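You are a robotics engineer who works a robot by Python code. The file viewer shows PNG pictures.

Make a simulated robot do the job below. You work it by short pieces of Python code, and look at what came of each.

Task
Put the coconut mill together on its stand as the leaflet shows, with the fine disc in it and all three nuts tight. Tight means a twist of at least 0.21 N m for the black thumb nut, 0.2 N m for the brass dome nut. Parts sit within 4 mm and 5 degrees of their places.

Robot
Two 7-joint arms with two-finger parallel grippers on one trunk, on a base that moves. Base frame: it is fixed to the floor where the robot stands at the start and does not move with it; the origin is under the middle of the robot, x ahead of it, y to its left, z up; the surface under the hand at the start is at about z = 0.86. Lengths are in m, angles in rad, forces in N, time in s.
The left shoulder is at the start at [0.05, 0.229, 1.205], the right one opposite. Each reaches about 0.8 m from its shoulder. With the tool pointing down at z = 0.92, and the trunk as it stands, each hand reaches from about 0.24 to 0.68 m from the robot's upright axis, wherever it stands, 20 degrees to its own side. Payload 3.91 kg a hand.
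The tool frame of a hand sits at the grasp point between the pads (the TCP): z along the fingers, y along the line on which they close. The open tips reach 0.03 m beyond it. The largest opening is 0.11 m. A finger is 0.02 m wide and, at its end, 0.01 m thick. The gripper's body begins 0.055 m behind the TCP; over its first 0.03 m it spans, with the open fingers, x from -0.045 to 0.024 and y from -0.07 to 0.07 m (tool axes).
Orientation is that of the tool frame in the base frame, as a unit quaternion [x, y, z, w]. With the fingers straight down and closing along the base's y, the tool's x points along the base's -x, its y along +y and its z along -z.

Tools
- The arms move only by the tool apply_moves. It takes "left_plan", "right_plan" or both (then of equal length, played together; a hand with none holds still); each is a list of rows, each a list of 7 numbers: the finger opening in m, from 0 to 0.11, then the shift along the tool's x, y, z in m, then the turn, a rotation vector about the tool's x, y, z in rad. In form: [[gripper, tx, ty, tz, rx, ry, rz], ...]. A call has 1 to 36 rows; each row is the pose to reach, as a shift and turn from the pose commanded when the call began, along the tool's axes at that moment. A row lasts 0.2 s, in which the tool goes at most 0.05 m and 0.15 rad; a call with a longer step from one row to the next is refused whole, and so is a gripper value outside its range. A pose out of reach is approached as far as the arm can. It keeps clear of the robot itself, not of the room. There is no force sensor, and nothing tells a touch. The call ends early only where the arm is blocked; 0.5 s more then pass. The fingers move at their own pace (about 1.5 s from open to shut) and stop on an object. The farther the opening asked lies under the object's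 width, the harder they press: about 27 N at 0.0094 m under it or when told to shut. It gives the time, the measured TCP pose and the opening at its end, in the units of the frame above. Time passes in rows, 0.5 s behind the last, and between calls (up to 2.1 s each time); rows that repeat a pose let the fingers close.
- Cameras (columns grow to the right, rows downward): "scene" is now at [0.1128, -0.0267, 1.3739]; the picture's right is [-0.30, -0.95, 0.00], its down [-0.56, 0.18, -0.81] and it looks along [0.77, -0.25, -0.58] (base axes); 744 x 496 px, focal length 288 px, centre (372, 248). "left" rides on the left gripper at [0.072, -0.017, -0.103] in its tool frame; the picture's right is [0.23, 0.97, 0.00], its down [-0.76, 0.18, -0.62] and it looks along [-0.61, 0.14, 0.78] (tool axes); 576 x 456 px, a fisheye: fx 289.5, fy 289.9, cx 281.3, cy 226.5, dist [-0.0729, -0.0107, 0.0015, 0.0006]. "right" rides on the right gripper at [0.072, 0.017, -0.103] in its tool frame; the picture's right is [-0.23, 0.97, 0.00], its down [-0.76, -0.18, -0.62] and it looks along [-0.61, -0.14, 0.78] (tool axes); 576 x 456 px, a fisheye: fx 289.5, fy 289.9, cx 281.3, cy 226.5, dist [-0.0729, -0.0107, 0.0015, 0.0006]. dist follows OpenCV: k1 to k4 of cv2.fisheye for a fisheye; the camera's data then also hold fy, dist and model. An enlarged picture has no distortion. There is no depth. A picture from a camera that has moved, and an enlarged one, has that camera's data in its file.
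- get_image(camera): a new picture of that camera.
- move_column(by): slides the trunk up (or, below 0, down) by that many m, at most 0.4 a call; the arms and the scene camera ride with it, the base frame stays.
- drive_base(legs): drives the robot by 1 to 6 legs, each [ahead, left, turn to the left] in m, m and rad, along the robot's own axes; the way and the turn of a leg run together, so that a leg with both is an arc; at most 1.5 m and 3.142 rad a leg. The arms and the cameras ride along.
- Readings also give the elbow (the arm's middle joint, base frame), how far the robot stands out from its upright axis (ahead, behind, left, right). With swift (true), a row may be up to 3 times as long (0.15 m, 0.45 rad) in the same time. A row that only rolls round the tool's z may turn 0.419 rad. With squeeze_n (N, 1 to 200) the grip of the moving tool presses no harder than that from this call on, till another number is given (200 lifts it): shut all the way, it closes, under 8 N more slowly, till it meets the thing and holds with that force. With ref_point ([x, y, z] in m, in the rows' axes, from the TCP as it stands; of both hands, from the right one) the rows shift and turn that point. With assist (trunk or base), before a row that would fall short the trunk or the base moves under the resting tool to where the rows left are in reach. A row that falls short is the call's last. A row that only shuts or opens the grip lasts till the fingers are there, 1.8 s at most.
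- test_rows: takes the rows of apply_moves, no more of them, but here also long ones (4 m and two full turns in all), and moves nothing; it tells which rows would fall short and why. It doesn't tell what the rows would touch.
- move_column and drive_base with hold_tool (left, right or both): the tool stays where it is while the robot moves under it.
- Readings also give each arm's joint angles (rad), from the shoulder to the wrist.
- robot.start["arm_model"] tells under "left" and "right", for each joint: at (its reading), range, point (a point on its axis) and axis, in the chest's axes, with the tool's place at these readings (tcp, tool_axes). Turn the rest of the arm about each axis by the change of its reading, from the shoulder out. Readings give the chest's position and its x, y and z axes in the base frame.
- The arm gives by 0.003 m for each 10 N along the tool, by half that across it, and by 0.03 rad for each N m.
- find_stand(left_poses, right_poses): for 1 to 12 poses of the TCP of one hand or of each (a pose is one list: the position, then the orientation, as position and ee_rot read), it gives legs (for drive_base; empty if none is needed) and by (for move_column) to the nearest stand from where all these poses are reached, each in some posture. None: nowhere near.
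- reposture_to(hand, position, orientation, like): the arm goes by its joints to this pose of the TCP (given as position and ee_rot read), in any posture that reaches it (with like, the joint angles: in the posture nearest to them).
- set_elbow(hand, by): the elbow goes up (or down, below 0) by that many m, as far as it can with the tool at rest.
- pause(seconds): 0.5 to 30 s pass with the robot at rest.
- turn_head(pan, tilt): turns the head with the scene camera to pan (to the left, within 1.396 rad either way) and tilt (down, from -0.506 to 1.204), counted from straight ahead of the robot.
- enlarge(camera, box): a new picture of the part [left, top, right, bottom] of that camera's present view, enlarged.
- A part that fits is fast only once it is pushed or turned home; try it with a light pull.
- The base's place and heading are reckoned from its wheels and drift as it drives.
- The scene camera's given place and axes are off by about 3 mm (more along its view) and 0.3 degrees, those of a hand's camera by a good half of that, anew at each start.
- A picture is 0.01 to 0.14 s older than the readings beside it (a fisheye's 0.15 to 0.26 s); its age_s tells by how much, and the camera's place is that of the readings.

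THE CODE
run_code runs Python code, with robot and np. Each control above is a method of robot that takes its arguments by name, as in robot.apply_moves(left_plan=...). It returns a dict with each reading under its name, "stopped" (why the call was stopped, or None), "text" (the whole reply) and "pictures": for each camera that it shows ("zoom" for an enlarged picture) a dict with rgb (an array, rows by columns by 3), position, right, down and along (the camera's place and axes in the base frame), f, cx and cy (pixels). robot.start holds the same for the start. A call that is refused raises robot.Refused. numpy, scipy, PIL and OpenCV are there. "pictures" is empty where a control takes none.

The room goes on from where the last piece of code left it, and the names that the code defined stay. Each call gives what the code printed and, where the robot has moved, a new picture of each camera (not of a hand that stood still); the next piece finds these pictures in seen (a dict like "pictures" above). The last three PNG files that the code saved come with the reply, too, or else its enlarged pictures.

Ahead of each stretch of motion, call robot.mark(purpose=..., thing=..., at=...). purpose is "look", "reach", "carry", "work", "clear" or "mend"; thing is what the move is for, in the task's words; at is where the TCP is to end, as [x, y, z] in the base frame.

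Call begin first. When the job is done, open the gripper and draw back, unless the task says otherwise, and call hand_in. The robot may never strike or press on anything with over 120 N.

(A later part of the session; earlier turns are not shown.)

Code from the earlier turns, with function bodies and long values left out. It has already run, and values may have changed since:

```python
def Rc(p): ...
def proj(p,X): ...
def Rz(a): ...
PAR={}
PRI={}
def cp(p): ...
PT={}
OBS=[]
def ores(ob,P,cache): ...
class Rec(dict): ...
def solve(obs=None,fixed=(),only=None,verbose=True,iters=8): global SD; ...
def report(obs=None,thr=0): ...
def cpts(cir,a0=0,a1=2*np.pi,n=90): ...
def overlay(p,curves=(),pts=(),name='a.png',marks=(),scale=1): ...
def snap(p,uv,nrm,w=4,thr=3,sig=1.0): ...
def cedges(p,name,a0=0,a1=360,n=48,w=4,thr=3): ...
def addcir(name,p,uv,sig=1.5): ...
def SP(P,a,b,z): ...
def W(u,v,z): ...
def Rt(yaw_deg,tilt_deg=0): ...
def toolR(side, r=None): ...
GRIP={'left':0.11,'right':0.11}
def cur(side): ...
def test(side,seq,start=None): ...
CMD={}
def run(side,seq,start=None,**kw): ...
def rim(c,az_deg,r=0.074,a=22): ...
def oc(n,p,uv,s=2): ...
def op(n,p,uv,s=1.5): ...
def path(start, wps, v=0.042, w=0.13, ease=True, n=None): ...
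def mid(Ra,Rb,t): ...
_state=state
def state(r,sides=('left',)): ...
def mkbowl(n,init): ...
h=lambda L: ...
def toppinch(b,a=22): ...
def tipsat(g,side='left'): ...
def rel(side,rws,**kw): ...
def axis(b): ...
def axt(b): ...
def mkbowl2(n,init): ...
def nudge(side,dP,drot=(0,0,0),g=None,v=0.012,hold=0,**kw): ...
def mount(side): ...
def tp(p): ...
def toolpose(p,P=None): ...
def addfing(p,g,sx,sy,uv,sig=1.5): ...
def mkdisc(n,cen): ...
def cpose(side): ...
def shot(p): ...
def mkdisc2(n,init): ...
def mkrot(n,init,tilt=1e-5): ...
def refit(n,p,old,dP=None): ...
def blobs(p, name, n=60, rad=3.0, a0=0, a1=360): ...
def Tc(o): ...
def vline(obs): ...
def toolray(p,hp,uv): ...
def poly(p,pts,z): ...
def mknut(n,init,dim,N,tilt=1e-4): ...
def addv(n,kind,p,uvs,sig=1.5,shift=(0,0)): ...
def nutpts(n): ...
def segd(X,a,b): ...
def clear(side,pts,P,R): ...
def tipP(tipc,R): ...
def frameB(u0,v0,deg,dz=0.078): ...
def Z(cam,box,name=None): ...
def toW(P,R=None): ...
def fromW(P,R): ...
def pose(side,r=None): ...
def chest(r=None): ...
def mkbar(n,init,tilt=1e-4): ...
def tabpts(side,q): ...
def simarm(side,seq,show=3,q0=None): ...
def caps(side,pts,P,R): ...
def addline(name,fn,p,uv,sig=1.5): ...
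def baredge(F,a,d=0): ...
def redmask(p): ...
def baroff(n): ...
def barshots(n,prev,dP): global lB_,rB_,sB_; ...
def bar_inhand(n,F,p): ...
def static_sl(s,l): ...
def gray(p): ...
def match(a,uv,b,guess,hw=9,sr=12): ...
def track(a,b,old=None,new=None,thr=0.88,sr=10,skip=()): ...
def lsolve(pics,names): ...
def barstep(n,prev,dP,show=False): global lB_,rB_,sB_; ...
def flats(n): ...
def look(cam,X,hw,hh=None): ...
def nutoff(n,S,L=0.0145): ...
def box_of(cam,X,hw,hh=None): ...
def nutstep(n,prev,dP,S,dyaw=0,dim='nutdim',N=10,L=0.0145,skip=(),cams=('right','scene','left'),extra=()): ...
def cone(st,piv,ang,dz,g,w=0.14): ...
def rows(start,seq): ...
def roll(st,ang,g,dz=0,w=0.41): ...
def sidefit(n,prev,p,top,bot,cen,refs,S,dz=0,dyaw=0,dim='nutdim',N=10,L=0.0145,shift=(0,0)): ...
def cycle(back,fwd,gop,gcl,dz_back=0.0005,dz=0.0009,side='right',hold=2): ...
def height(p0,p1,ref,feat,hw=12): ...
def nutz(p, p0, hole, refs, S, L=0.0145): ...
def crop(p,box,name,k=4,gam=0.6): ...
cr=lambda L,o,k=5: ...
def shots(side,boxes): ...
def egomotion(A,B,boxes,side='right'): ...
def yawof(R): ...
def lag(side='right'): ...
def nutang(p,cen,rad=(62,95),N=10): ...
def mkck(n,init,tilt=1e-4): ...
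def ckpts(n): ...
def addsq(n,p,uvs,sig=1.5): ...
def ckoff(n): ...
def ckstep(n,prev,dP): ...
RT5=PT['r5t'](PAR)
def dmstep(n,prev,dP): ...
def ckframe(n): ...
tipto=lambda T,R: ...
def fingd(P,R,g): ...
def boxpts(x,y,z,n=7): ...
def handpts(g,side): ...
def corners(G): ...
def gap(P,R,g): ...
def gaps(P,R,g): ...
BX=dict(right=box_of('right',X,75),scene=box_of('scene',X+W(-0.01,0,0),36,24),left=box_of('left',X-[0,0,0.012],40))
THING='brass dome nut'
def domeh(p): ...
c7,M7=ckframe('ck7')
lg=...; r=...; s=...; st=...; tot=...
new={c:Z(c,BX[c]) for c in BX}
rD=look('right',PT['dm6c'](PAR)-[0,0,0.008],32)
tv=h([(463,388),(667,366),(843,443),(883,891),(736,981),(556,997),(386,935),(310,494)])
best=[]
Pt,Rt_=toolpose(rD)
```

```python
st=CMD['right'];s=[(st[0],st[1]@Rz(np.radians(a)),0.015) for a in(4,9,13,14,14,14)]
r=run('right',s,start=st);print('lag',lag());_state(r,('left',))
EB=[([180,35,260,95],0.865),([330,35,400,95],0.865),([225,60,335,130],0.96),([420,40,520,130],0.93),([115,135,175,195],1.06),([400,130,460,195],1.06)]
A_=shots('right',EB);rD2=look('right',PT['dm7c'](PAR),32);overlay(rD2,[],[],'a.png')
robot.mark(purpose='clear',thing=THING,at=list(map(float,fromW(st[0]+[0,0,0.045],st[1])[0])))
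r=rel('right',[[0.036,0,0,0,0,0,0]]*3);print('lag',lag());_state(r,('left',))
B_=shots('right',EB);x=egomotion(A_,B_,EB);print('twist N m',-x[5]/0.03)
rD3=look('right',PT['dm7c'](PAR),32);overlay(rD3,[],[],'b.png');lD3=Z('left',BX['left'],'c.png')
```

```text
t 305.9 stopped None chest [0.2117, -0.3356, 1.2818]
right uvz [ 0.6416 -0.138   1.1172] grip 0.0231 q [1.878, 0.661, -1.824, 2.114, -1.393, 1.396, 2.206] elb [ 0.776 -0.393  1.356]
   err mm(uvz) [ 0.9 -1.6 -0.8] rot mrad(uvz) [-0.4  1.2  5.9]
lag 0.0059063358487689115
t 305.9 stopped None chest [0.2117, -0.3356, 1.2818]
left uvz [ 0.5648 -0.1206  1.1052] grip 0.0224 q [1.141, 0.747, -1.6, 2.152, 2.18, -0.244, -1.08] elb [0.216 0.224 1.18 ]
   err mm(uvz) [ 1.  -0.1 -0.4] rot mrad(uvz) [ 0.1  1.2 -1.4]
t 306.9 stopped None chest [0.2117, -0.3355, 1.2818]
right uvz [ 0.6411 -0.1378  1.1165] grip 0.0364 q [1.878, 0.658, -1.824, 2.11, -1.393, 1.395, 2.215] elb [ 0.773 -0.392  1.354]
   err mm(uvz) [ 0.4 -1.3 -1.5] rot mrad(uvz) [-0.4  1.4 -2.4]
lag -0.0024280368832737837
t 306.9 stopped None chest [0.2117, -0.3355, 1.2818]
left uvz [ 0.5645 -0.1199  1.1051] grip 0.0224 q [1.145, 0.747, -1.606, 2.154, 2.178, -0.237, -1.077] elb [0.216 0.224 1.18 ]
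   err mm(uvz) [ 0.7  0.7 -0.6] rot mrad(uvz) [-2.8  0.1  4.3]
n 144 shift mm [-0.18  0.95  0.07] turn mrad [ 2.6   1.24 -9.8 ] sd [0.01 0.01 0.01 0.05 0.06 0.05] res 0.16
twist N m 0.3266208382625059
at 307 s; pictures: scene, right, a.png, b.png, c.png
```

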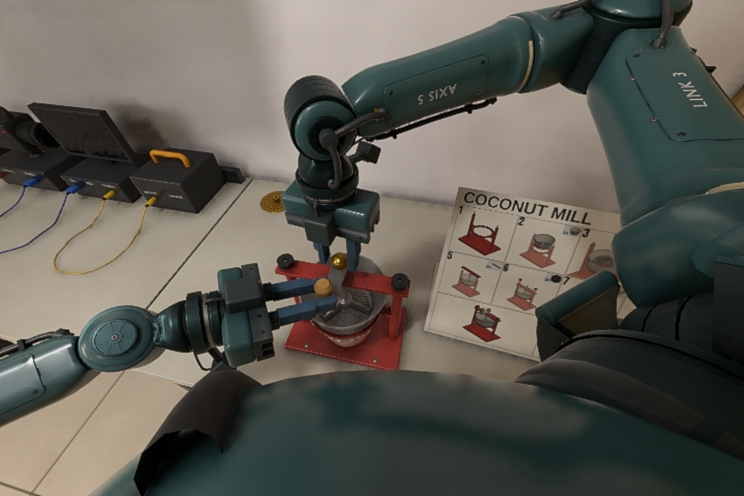

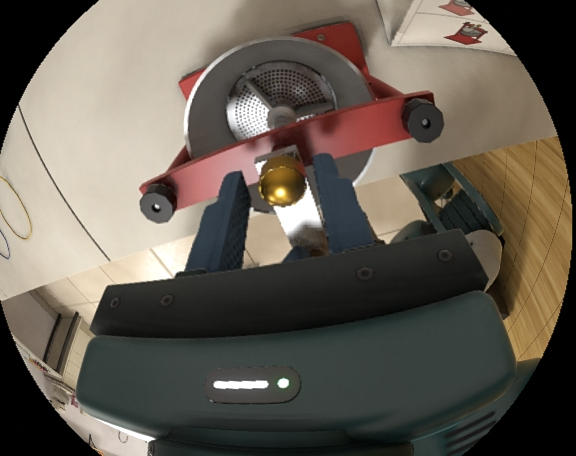

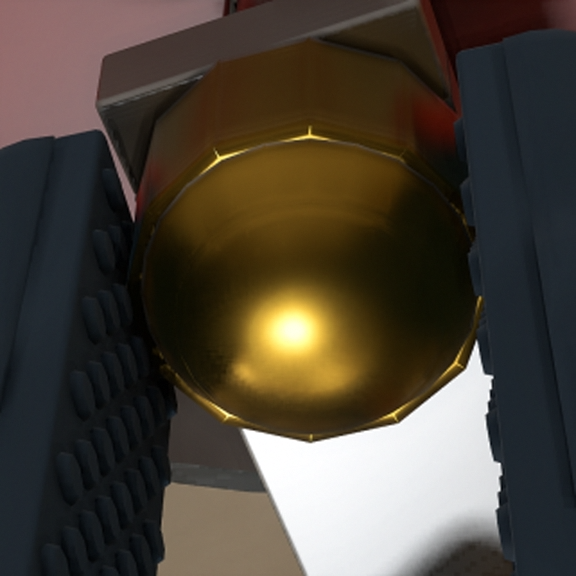

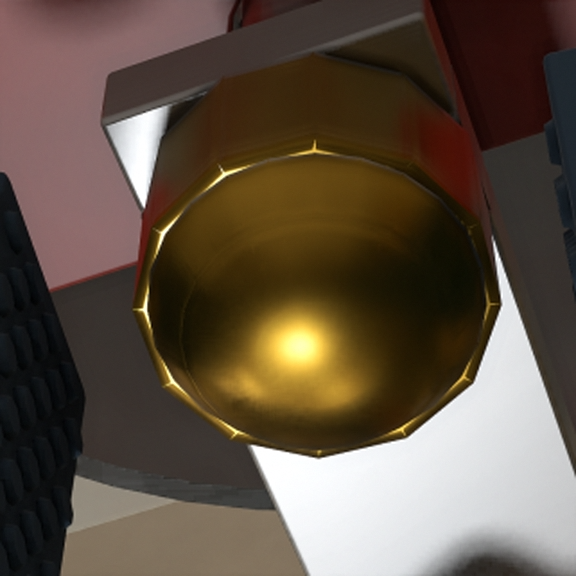

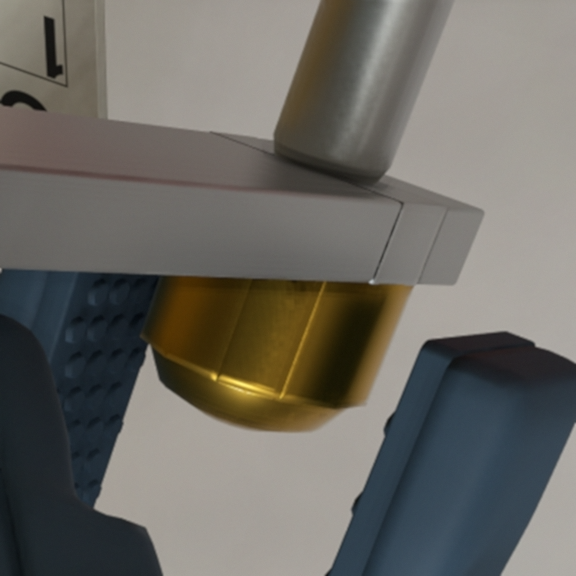

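```python
sr_,sl_=CMD['right'],CMD['left']
PRe=W(0.665,-0.235,1.235);sR=path(sr_,[(sr_[0]+[0,0,0.05],sr_[1],0.036,0.022),(PRe,sr_[1],0.036,0.035)])
PLe=sl_[0]-sl_[1][:,2]*0.11+[0,0,0.01];sL=[(sl_[0],sl_[1],0.045)]*4+path((sl_[0],sl_[1],0.045),[(sl_[0]-sl_[1][:,2]*0.03,sl_[1],0.045,0.018),(PLe,sl_[1],0.045,0.03)])
n_=max(len(sR),len(sL))+2;sR+=sR[-1:]*(n_-len(sR));sL+=sL[-1:]*(n_-len(sL))
simarm('right',sR,show=20);simarm('left',sL,show=20)
pl=dict(left_plan=rows(sl_,sL),right_plan=rows(sr_,sR));t=robot.test_rows(**pl);print(n_,t['text'])
if 'every row' in t['text']:
    robot.mark(purpose='clear',thing='crank',at=list(map(float,fromW(PLe,sl_[1])[0])))
    r=robot.apply_moves(**pl);CMD['left']=sL[-1];CMD['right']=sR[-1];GRIP.update(left=0.045,right=0.036);state(r,('left','right'))
    lF=look('left',RT5+W(-0.01,0,-0.04),95);sF=Z('scene',[262,215,422,375]);rF=look('right',RT5+W(-0.01,0,-0.06),85)
    for p,nm in((lF,'a.png'),(sF,'b.png'),(rF,'c.png')): overlay(p,['b7o','d2o'],ckpts('ck7')+['bar6FR','bar6FL','bar6BR','bar6BL','r3b0','r3b1','r3b2'],nm,scale=2)
```

```text
0 [ 0.641 -0.136  1.128] [ 1.9   0.66 -1.81  2.11 -1.36  1.42  2.21] elb [ 0.77 -0.4   1.36] upper 0.182 f1 0.014 0.27 
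12 [ 0.665 -0.235  1.235] [ 2.14  1.   -1.66  2.22 -1.09  1.7   2.04] elb [ 0.75 -0.52  1.38] f1 0.179 f-1 0.129 0.291 
0 [ 0.564 -0.121  1.106] [ 1.14  0.75 -1.6   2.15  2.18 -0.24 -1.08] elb [0.23 0.22 1.18] f1 0.244 f1 0.035 0.492 
12 [ 0.502 -0.032  1.139] [ 0.97  1.1  -1.29  2.23  2.46 -0.57 -1.32] elb [0.11 0.22 1.2 ] f1 0.355 f1 0.115 0.554 
13 every row is in reach
t 309.6 stopped None chest [0.2117, -0.3356, 1.282]
left uvz [ 0.5032 -0.0308  1.1376] grip 0.0452 q [0.972, 1.103, -1.285, 2.225, 2.457, -0.571, -1.318] elb [0.103 0.222 1.198]
   err mm(uvz) [ 1.1  1.7 -0.9] rot mrad(uvz) [-2.4 -0.1  4.2]
right uvz [ 0.6644 -0.2355  1.2335] grip 0.0364 q [2.126, 1.009, -1.658, 2.225, -1.101, 1.693, 2.044] elb [ 0.755 -0.512  1.375]
   err mm(uvz) [-0.6 -0.5 -1.5] rot mrad(uvz) [-1.   0.8 -1.5]
at 310 s; pictures: scene, right, left, a.png, b.png, c.png
```

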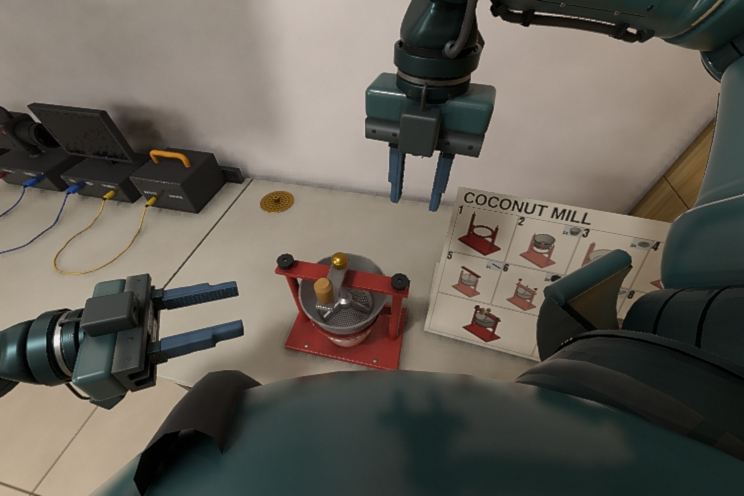

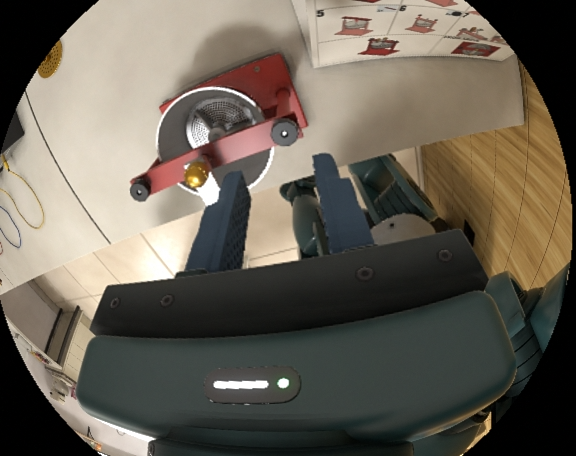

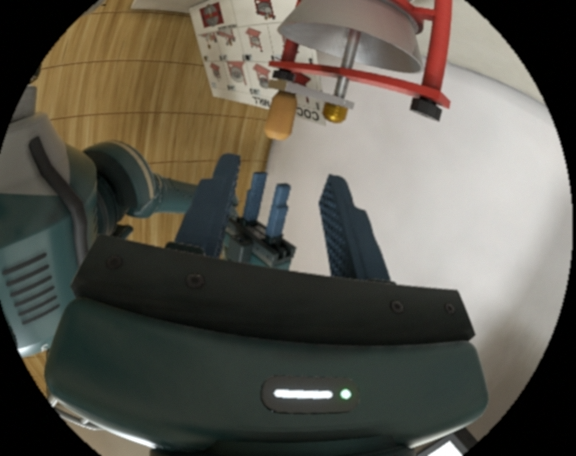

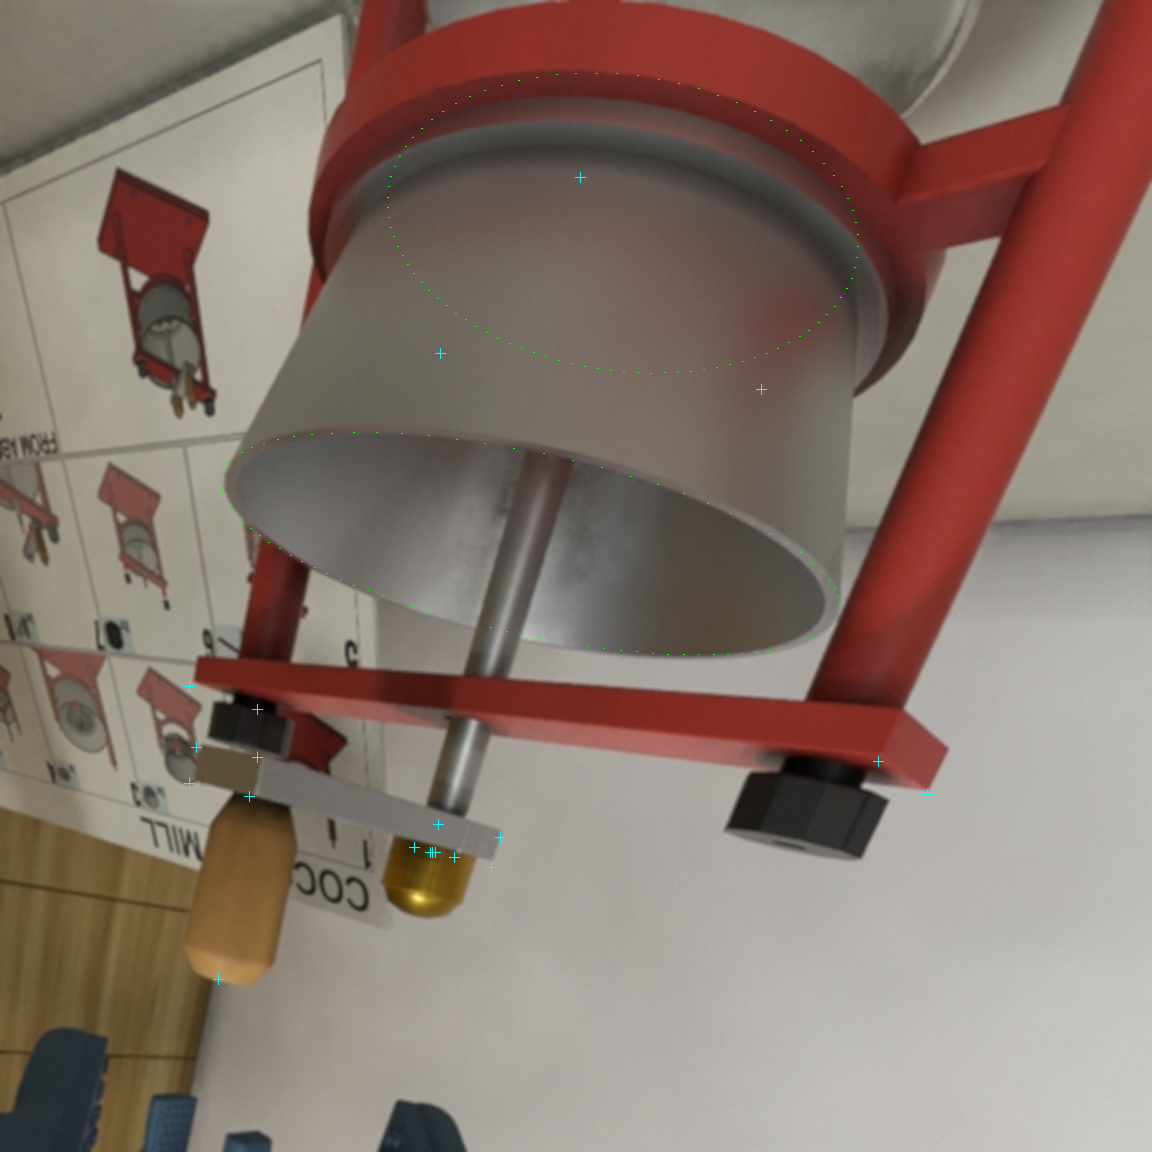

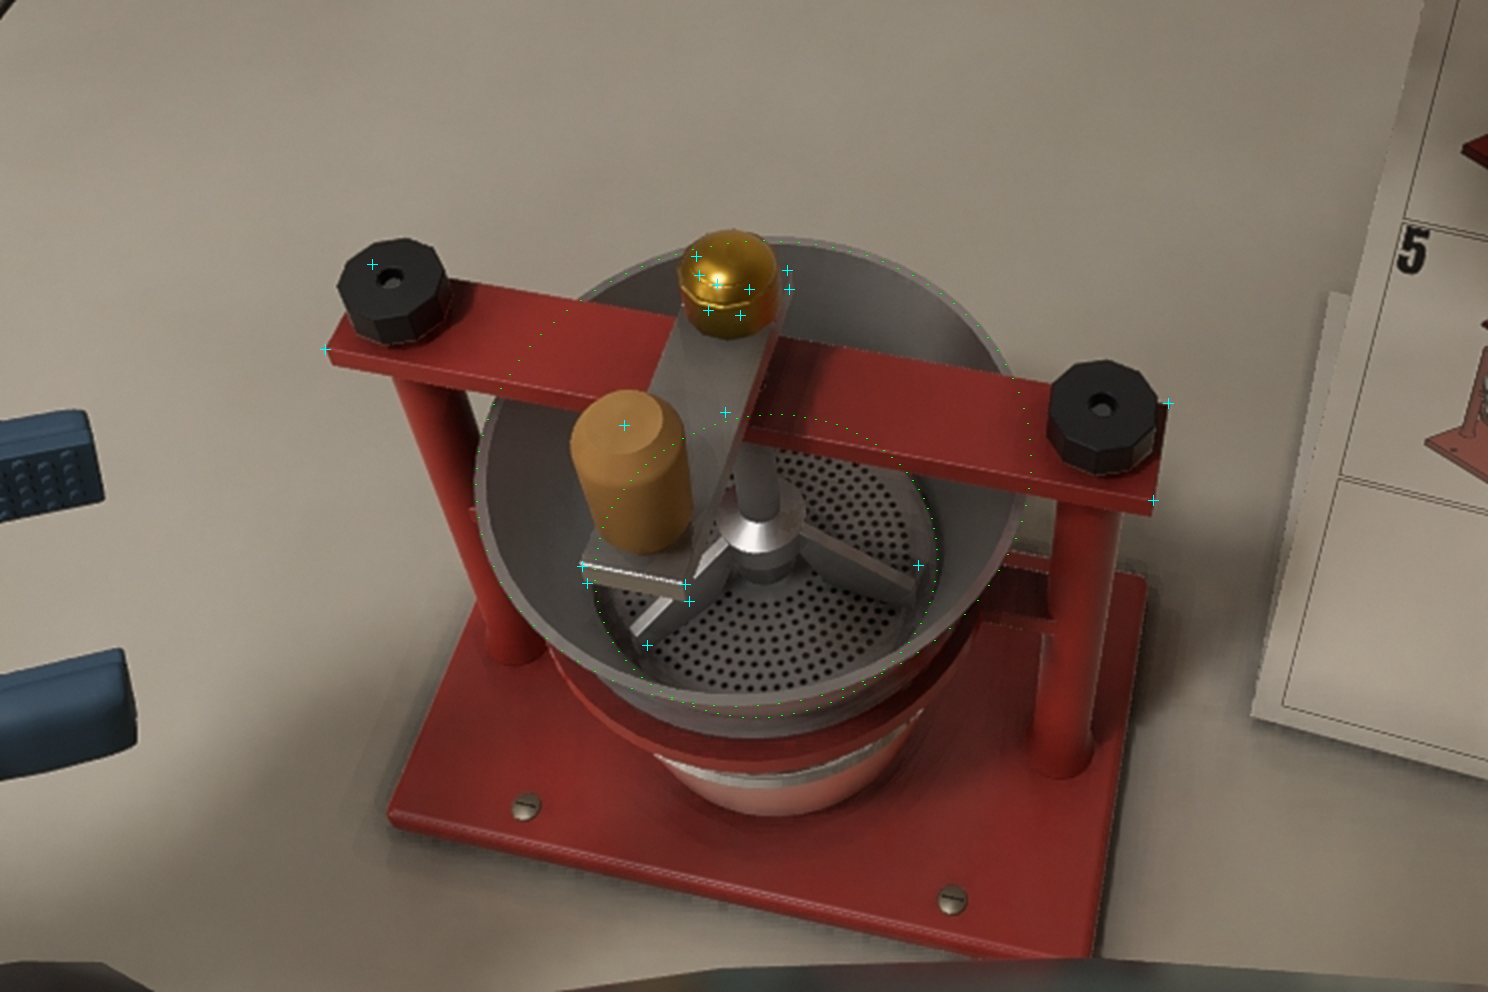

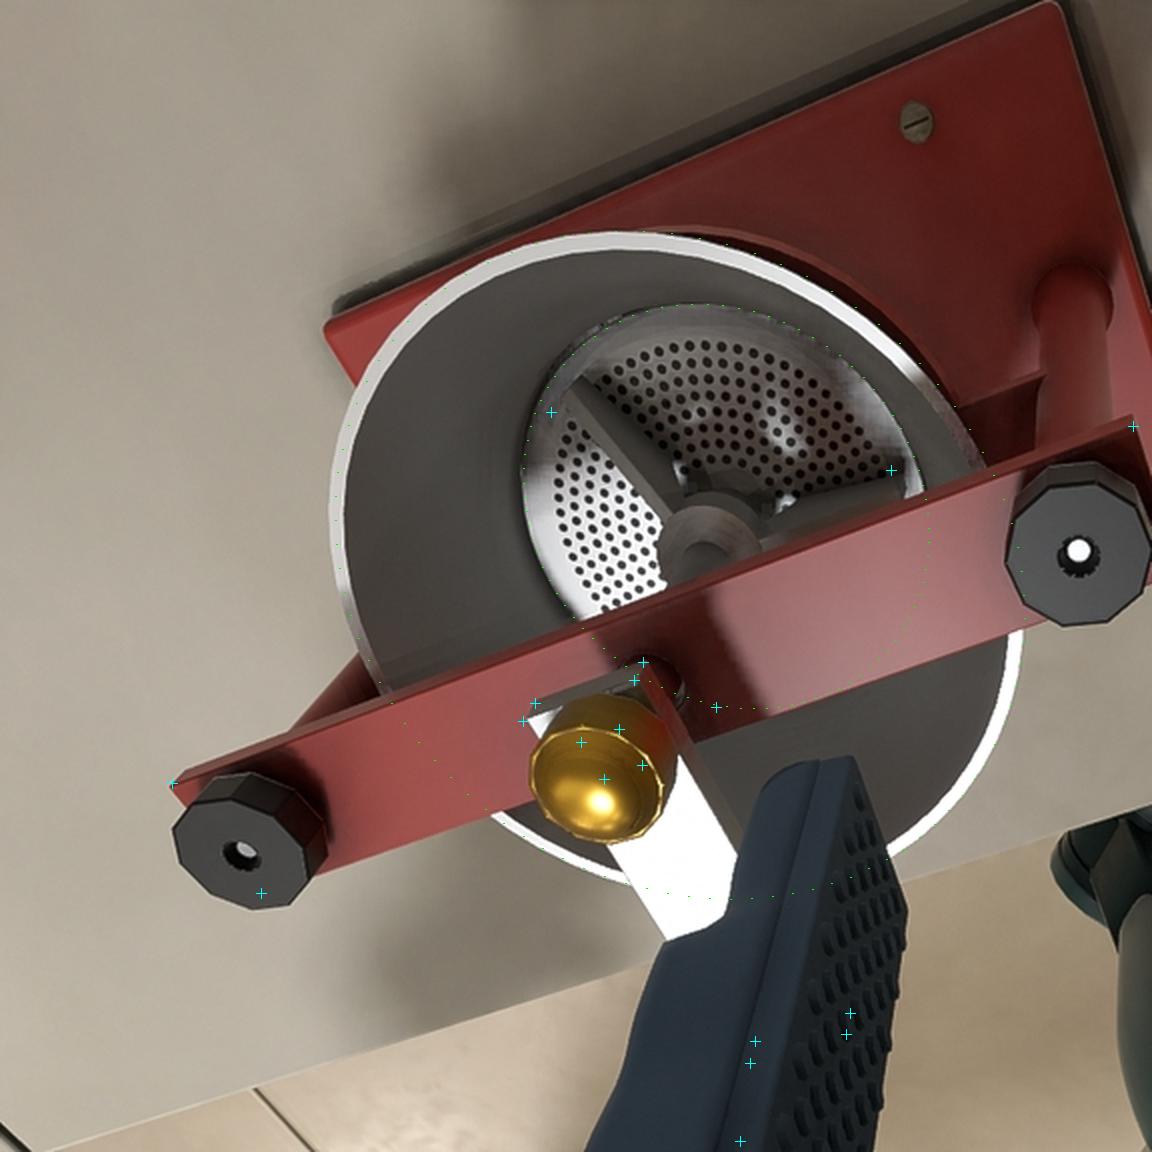

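```python
from PIL import Image
for cam in ["scene","left","right"]:
    r = robot.get_image(camera=cam)
    p = r["pictures"][cam]
    Image.fromarray(np.asarray(p["rgb"]).astype(np.uint8)).resize((p["rgb"].shape[1]*2,p["rgb"].shape[0]*2), Image.LANCZOS).save(f"/tmp/final_{cam}.png")
print(r["text"][:1500])
```

```text
taken
at 310 s; pictures: final_scene.png, final_left.png, final_right.png
```

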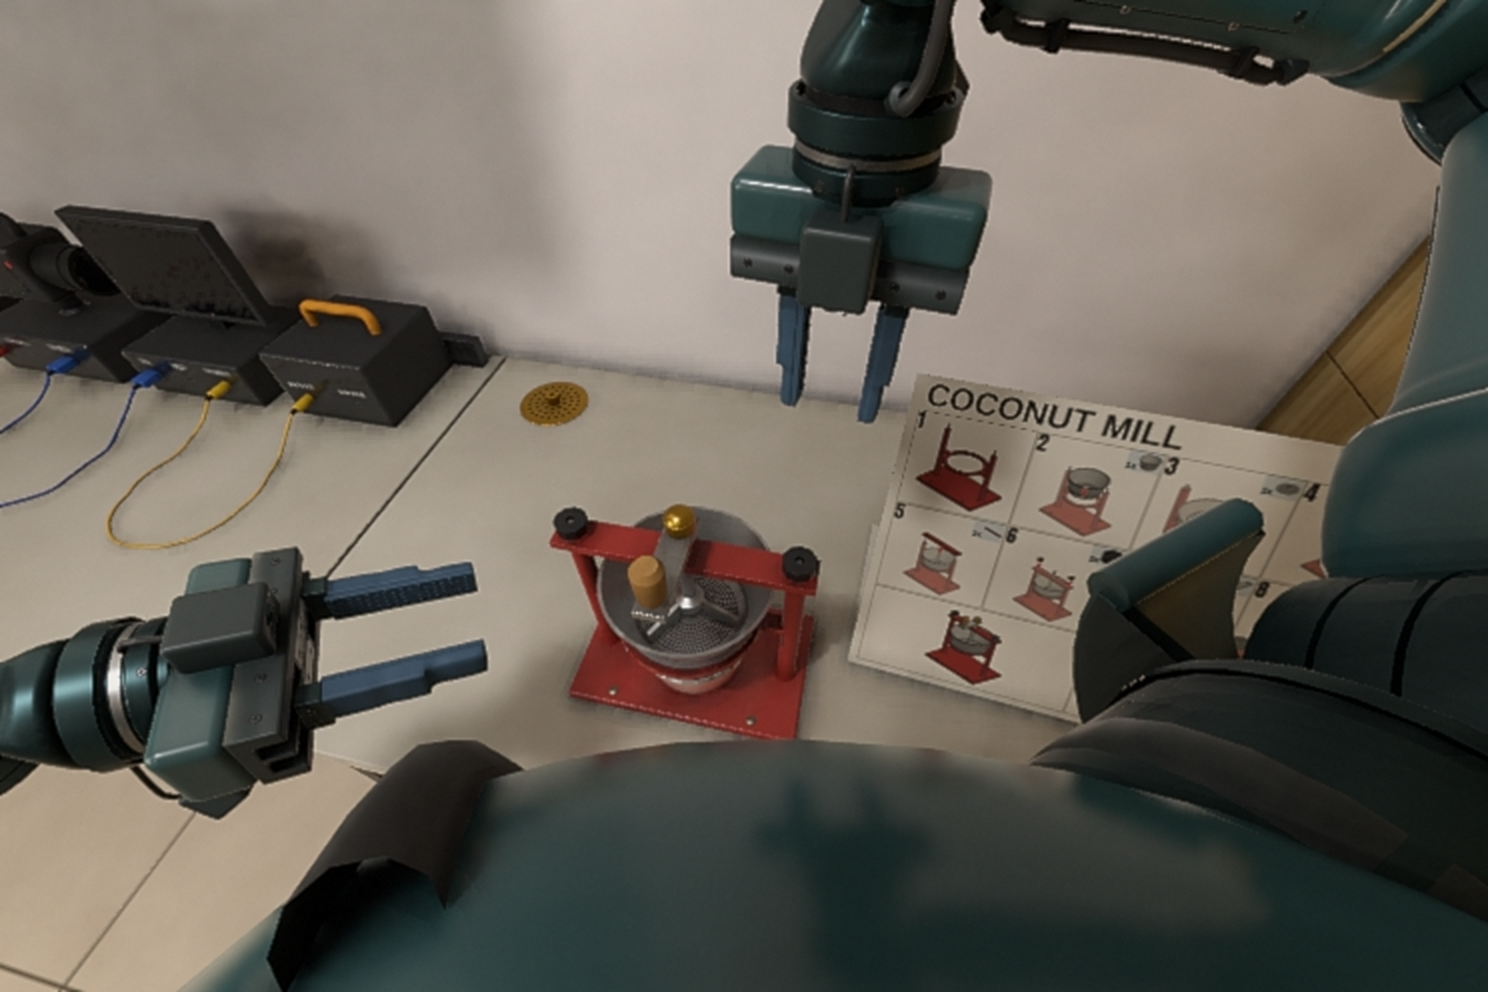

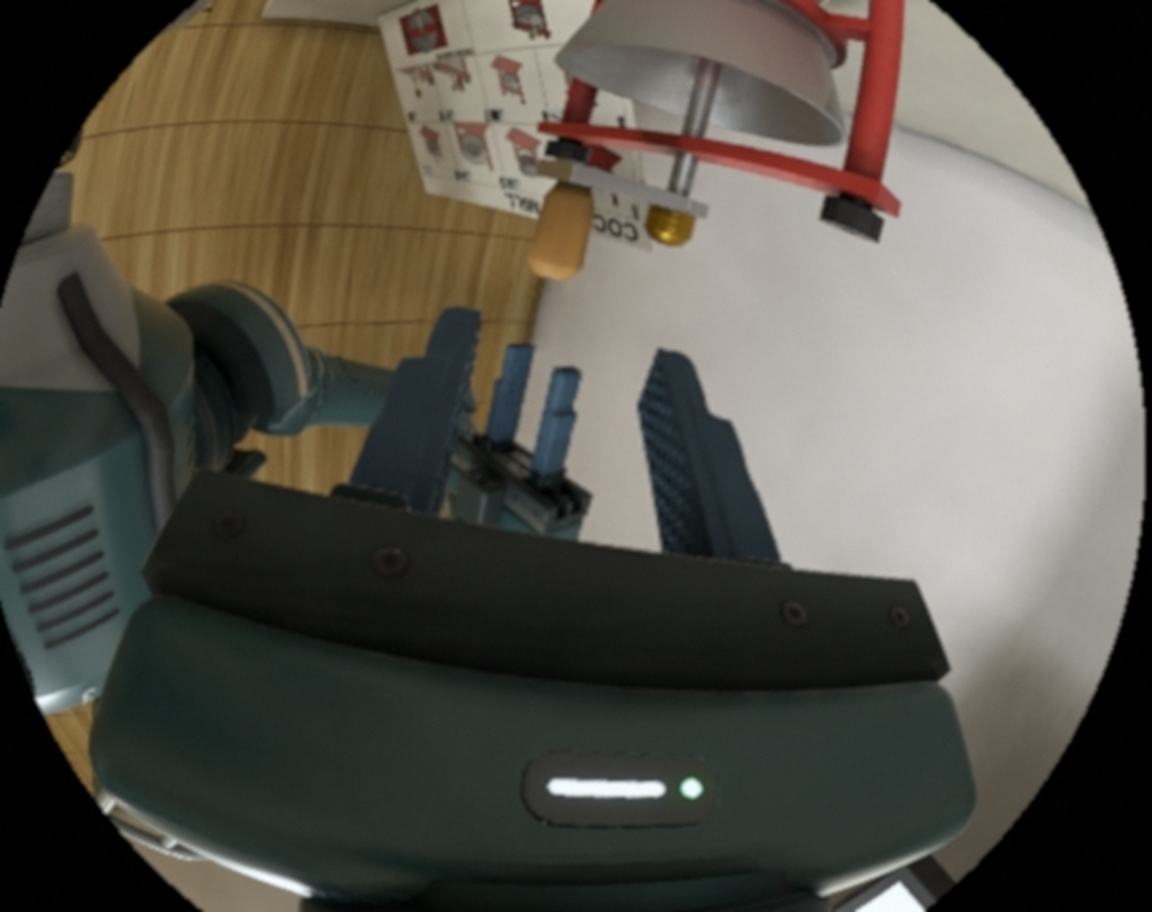

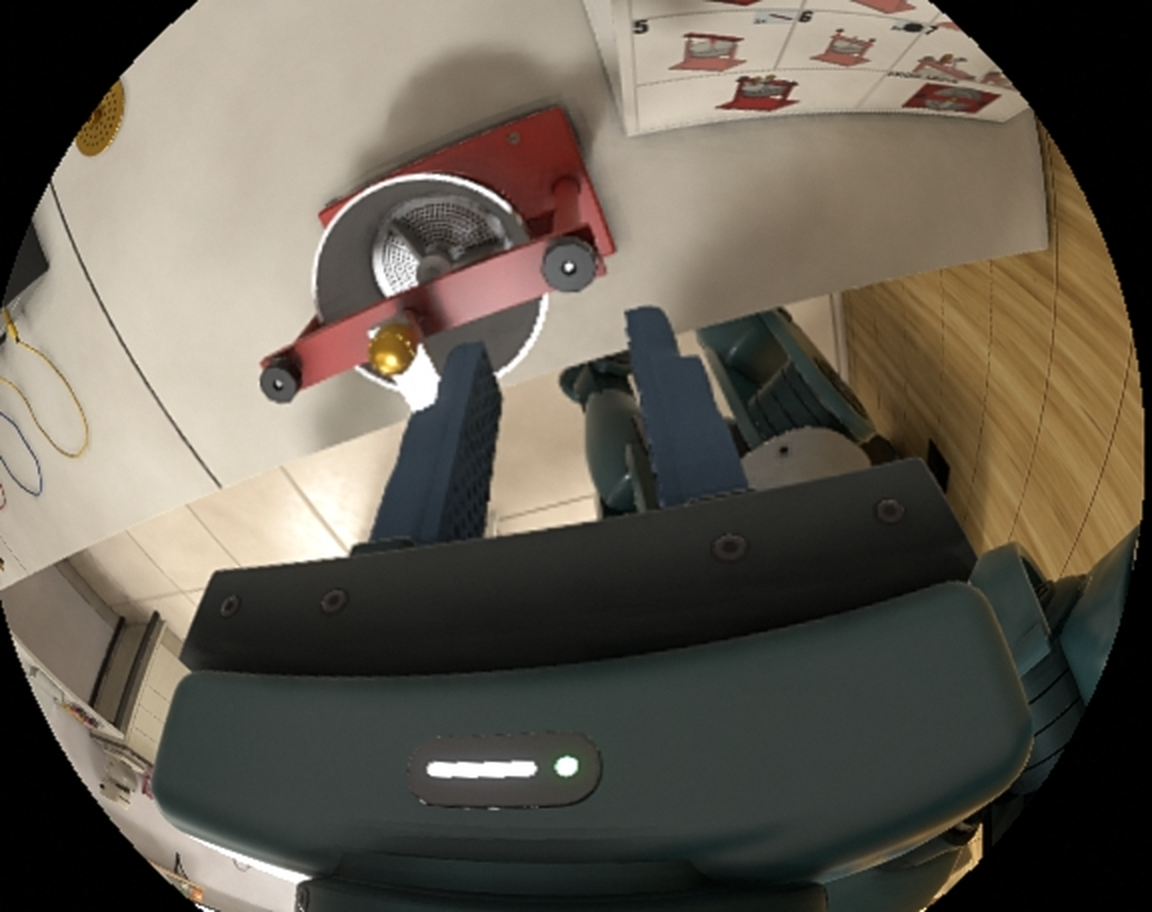

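Request:
hand_in()

```text
Handed in.
```

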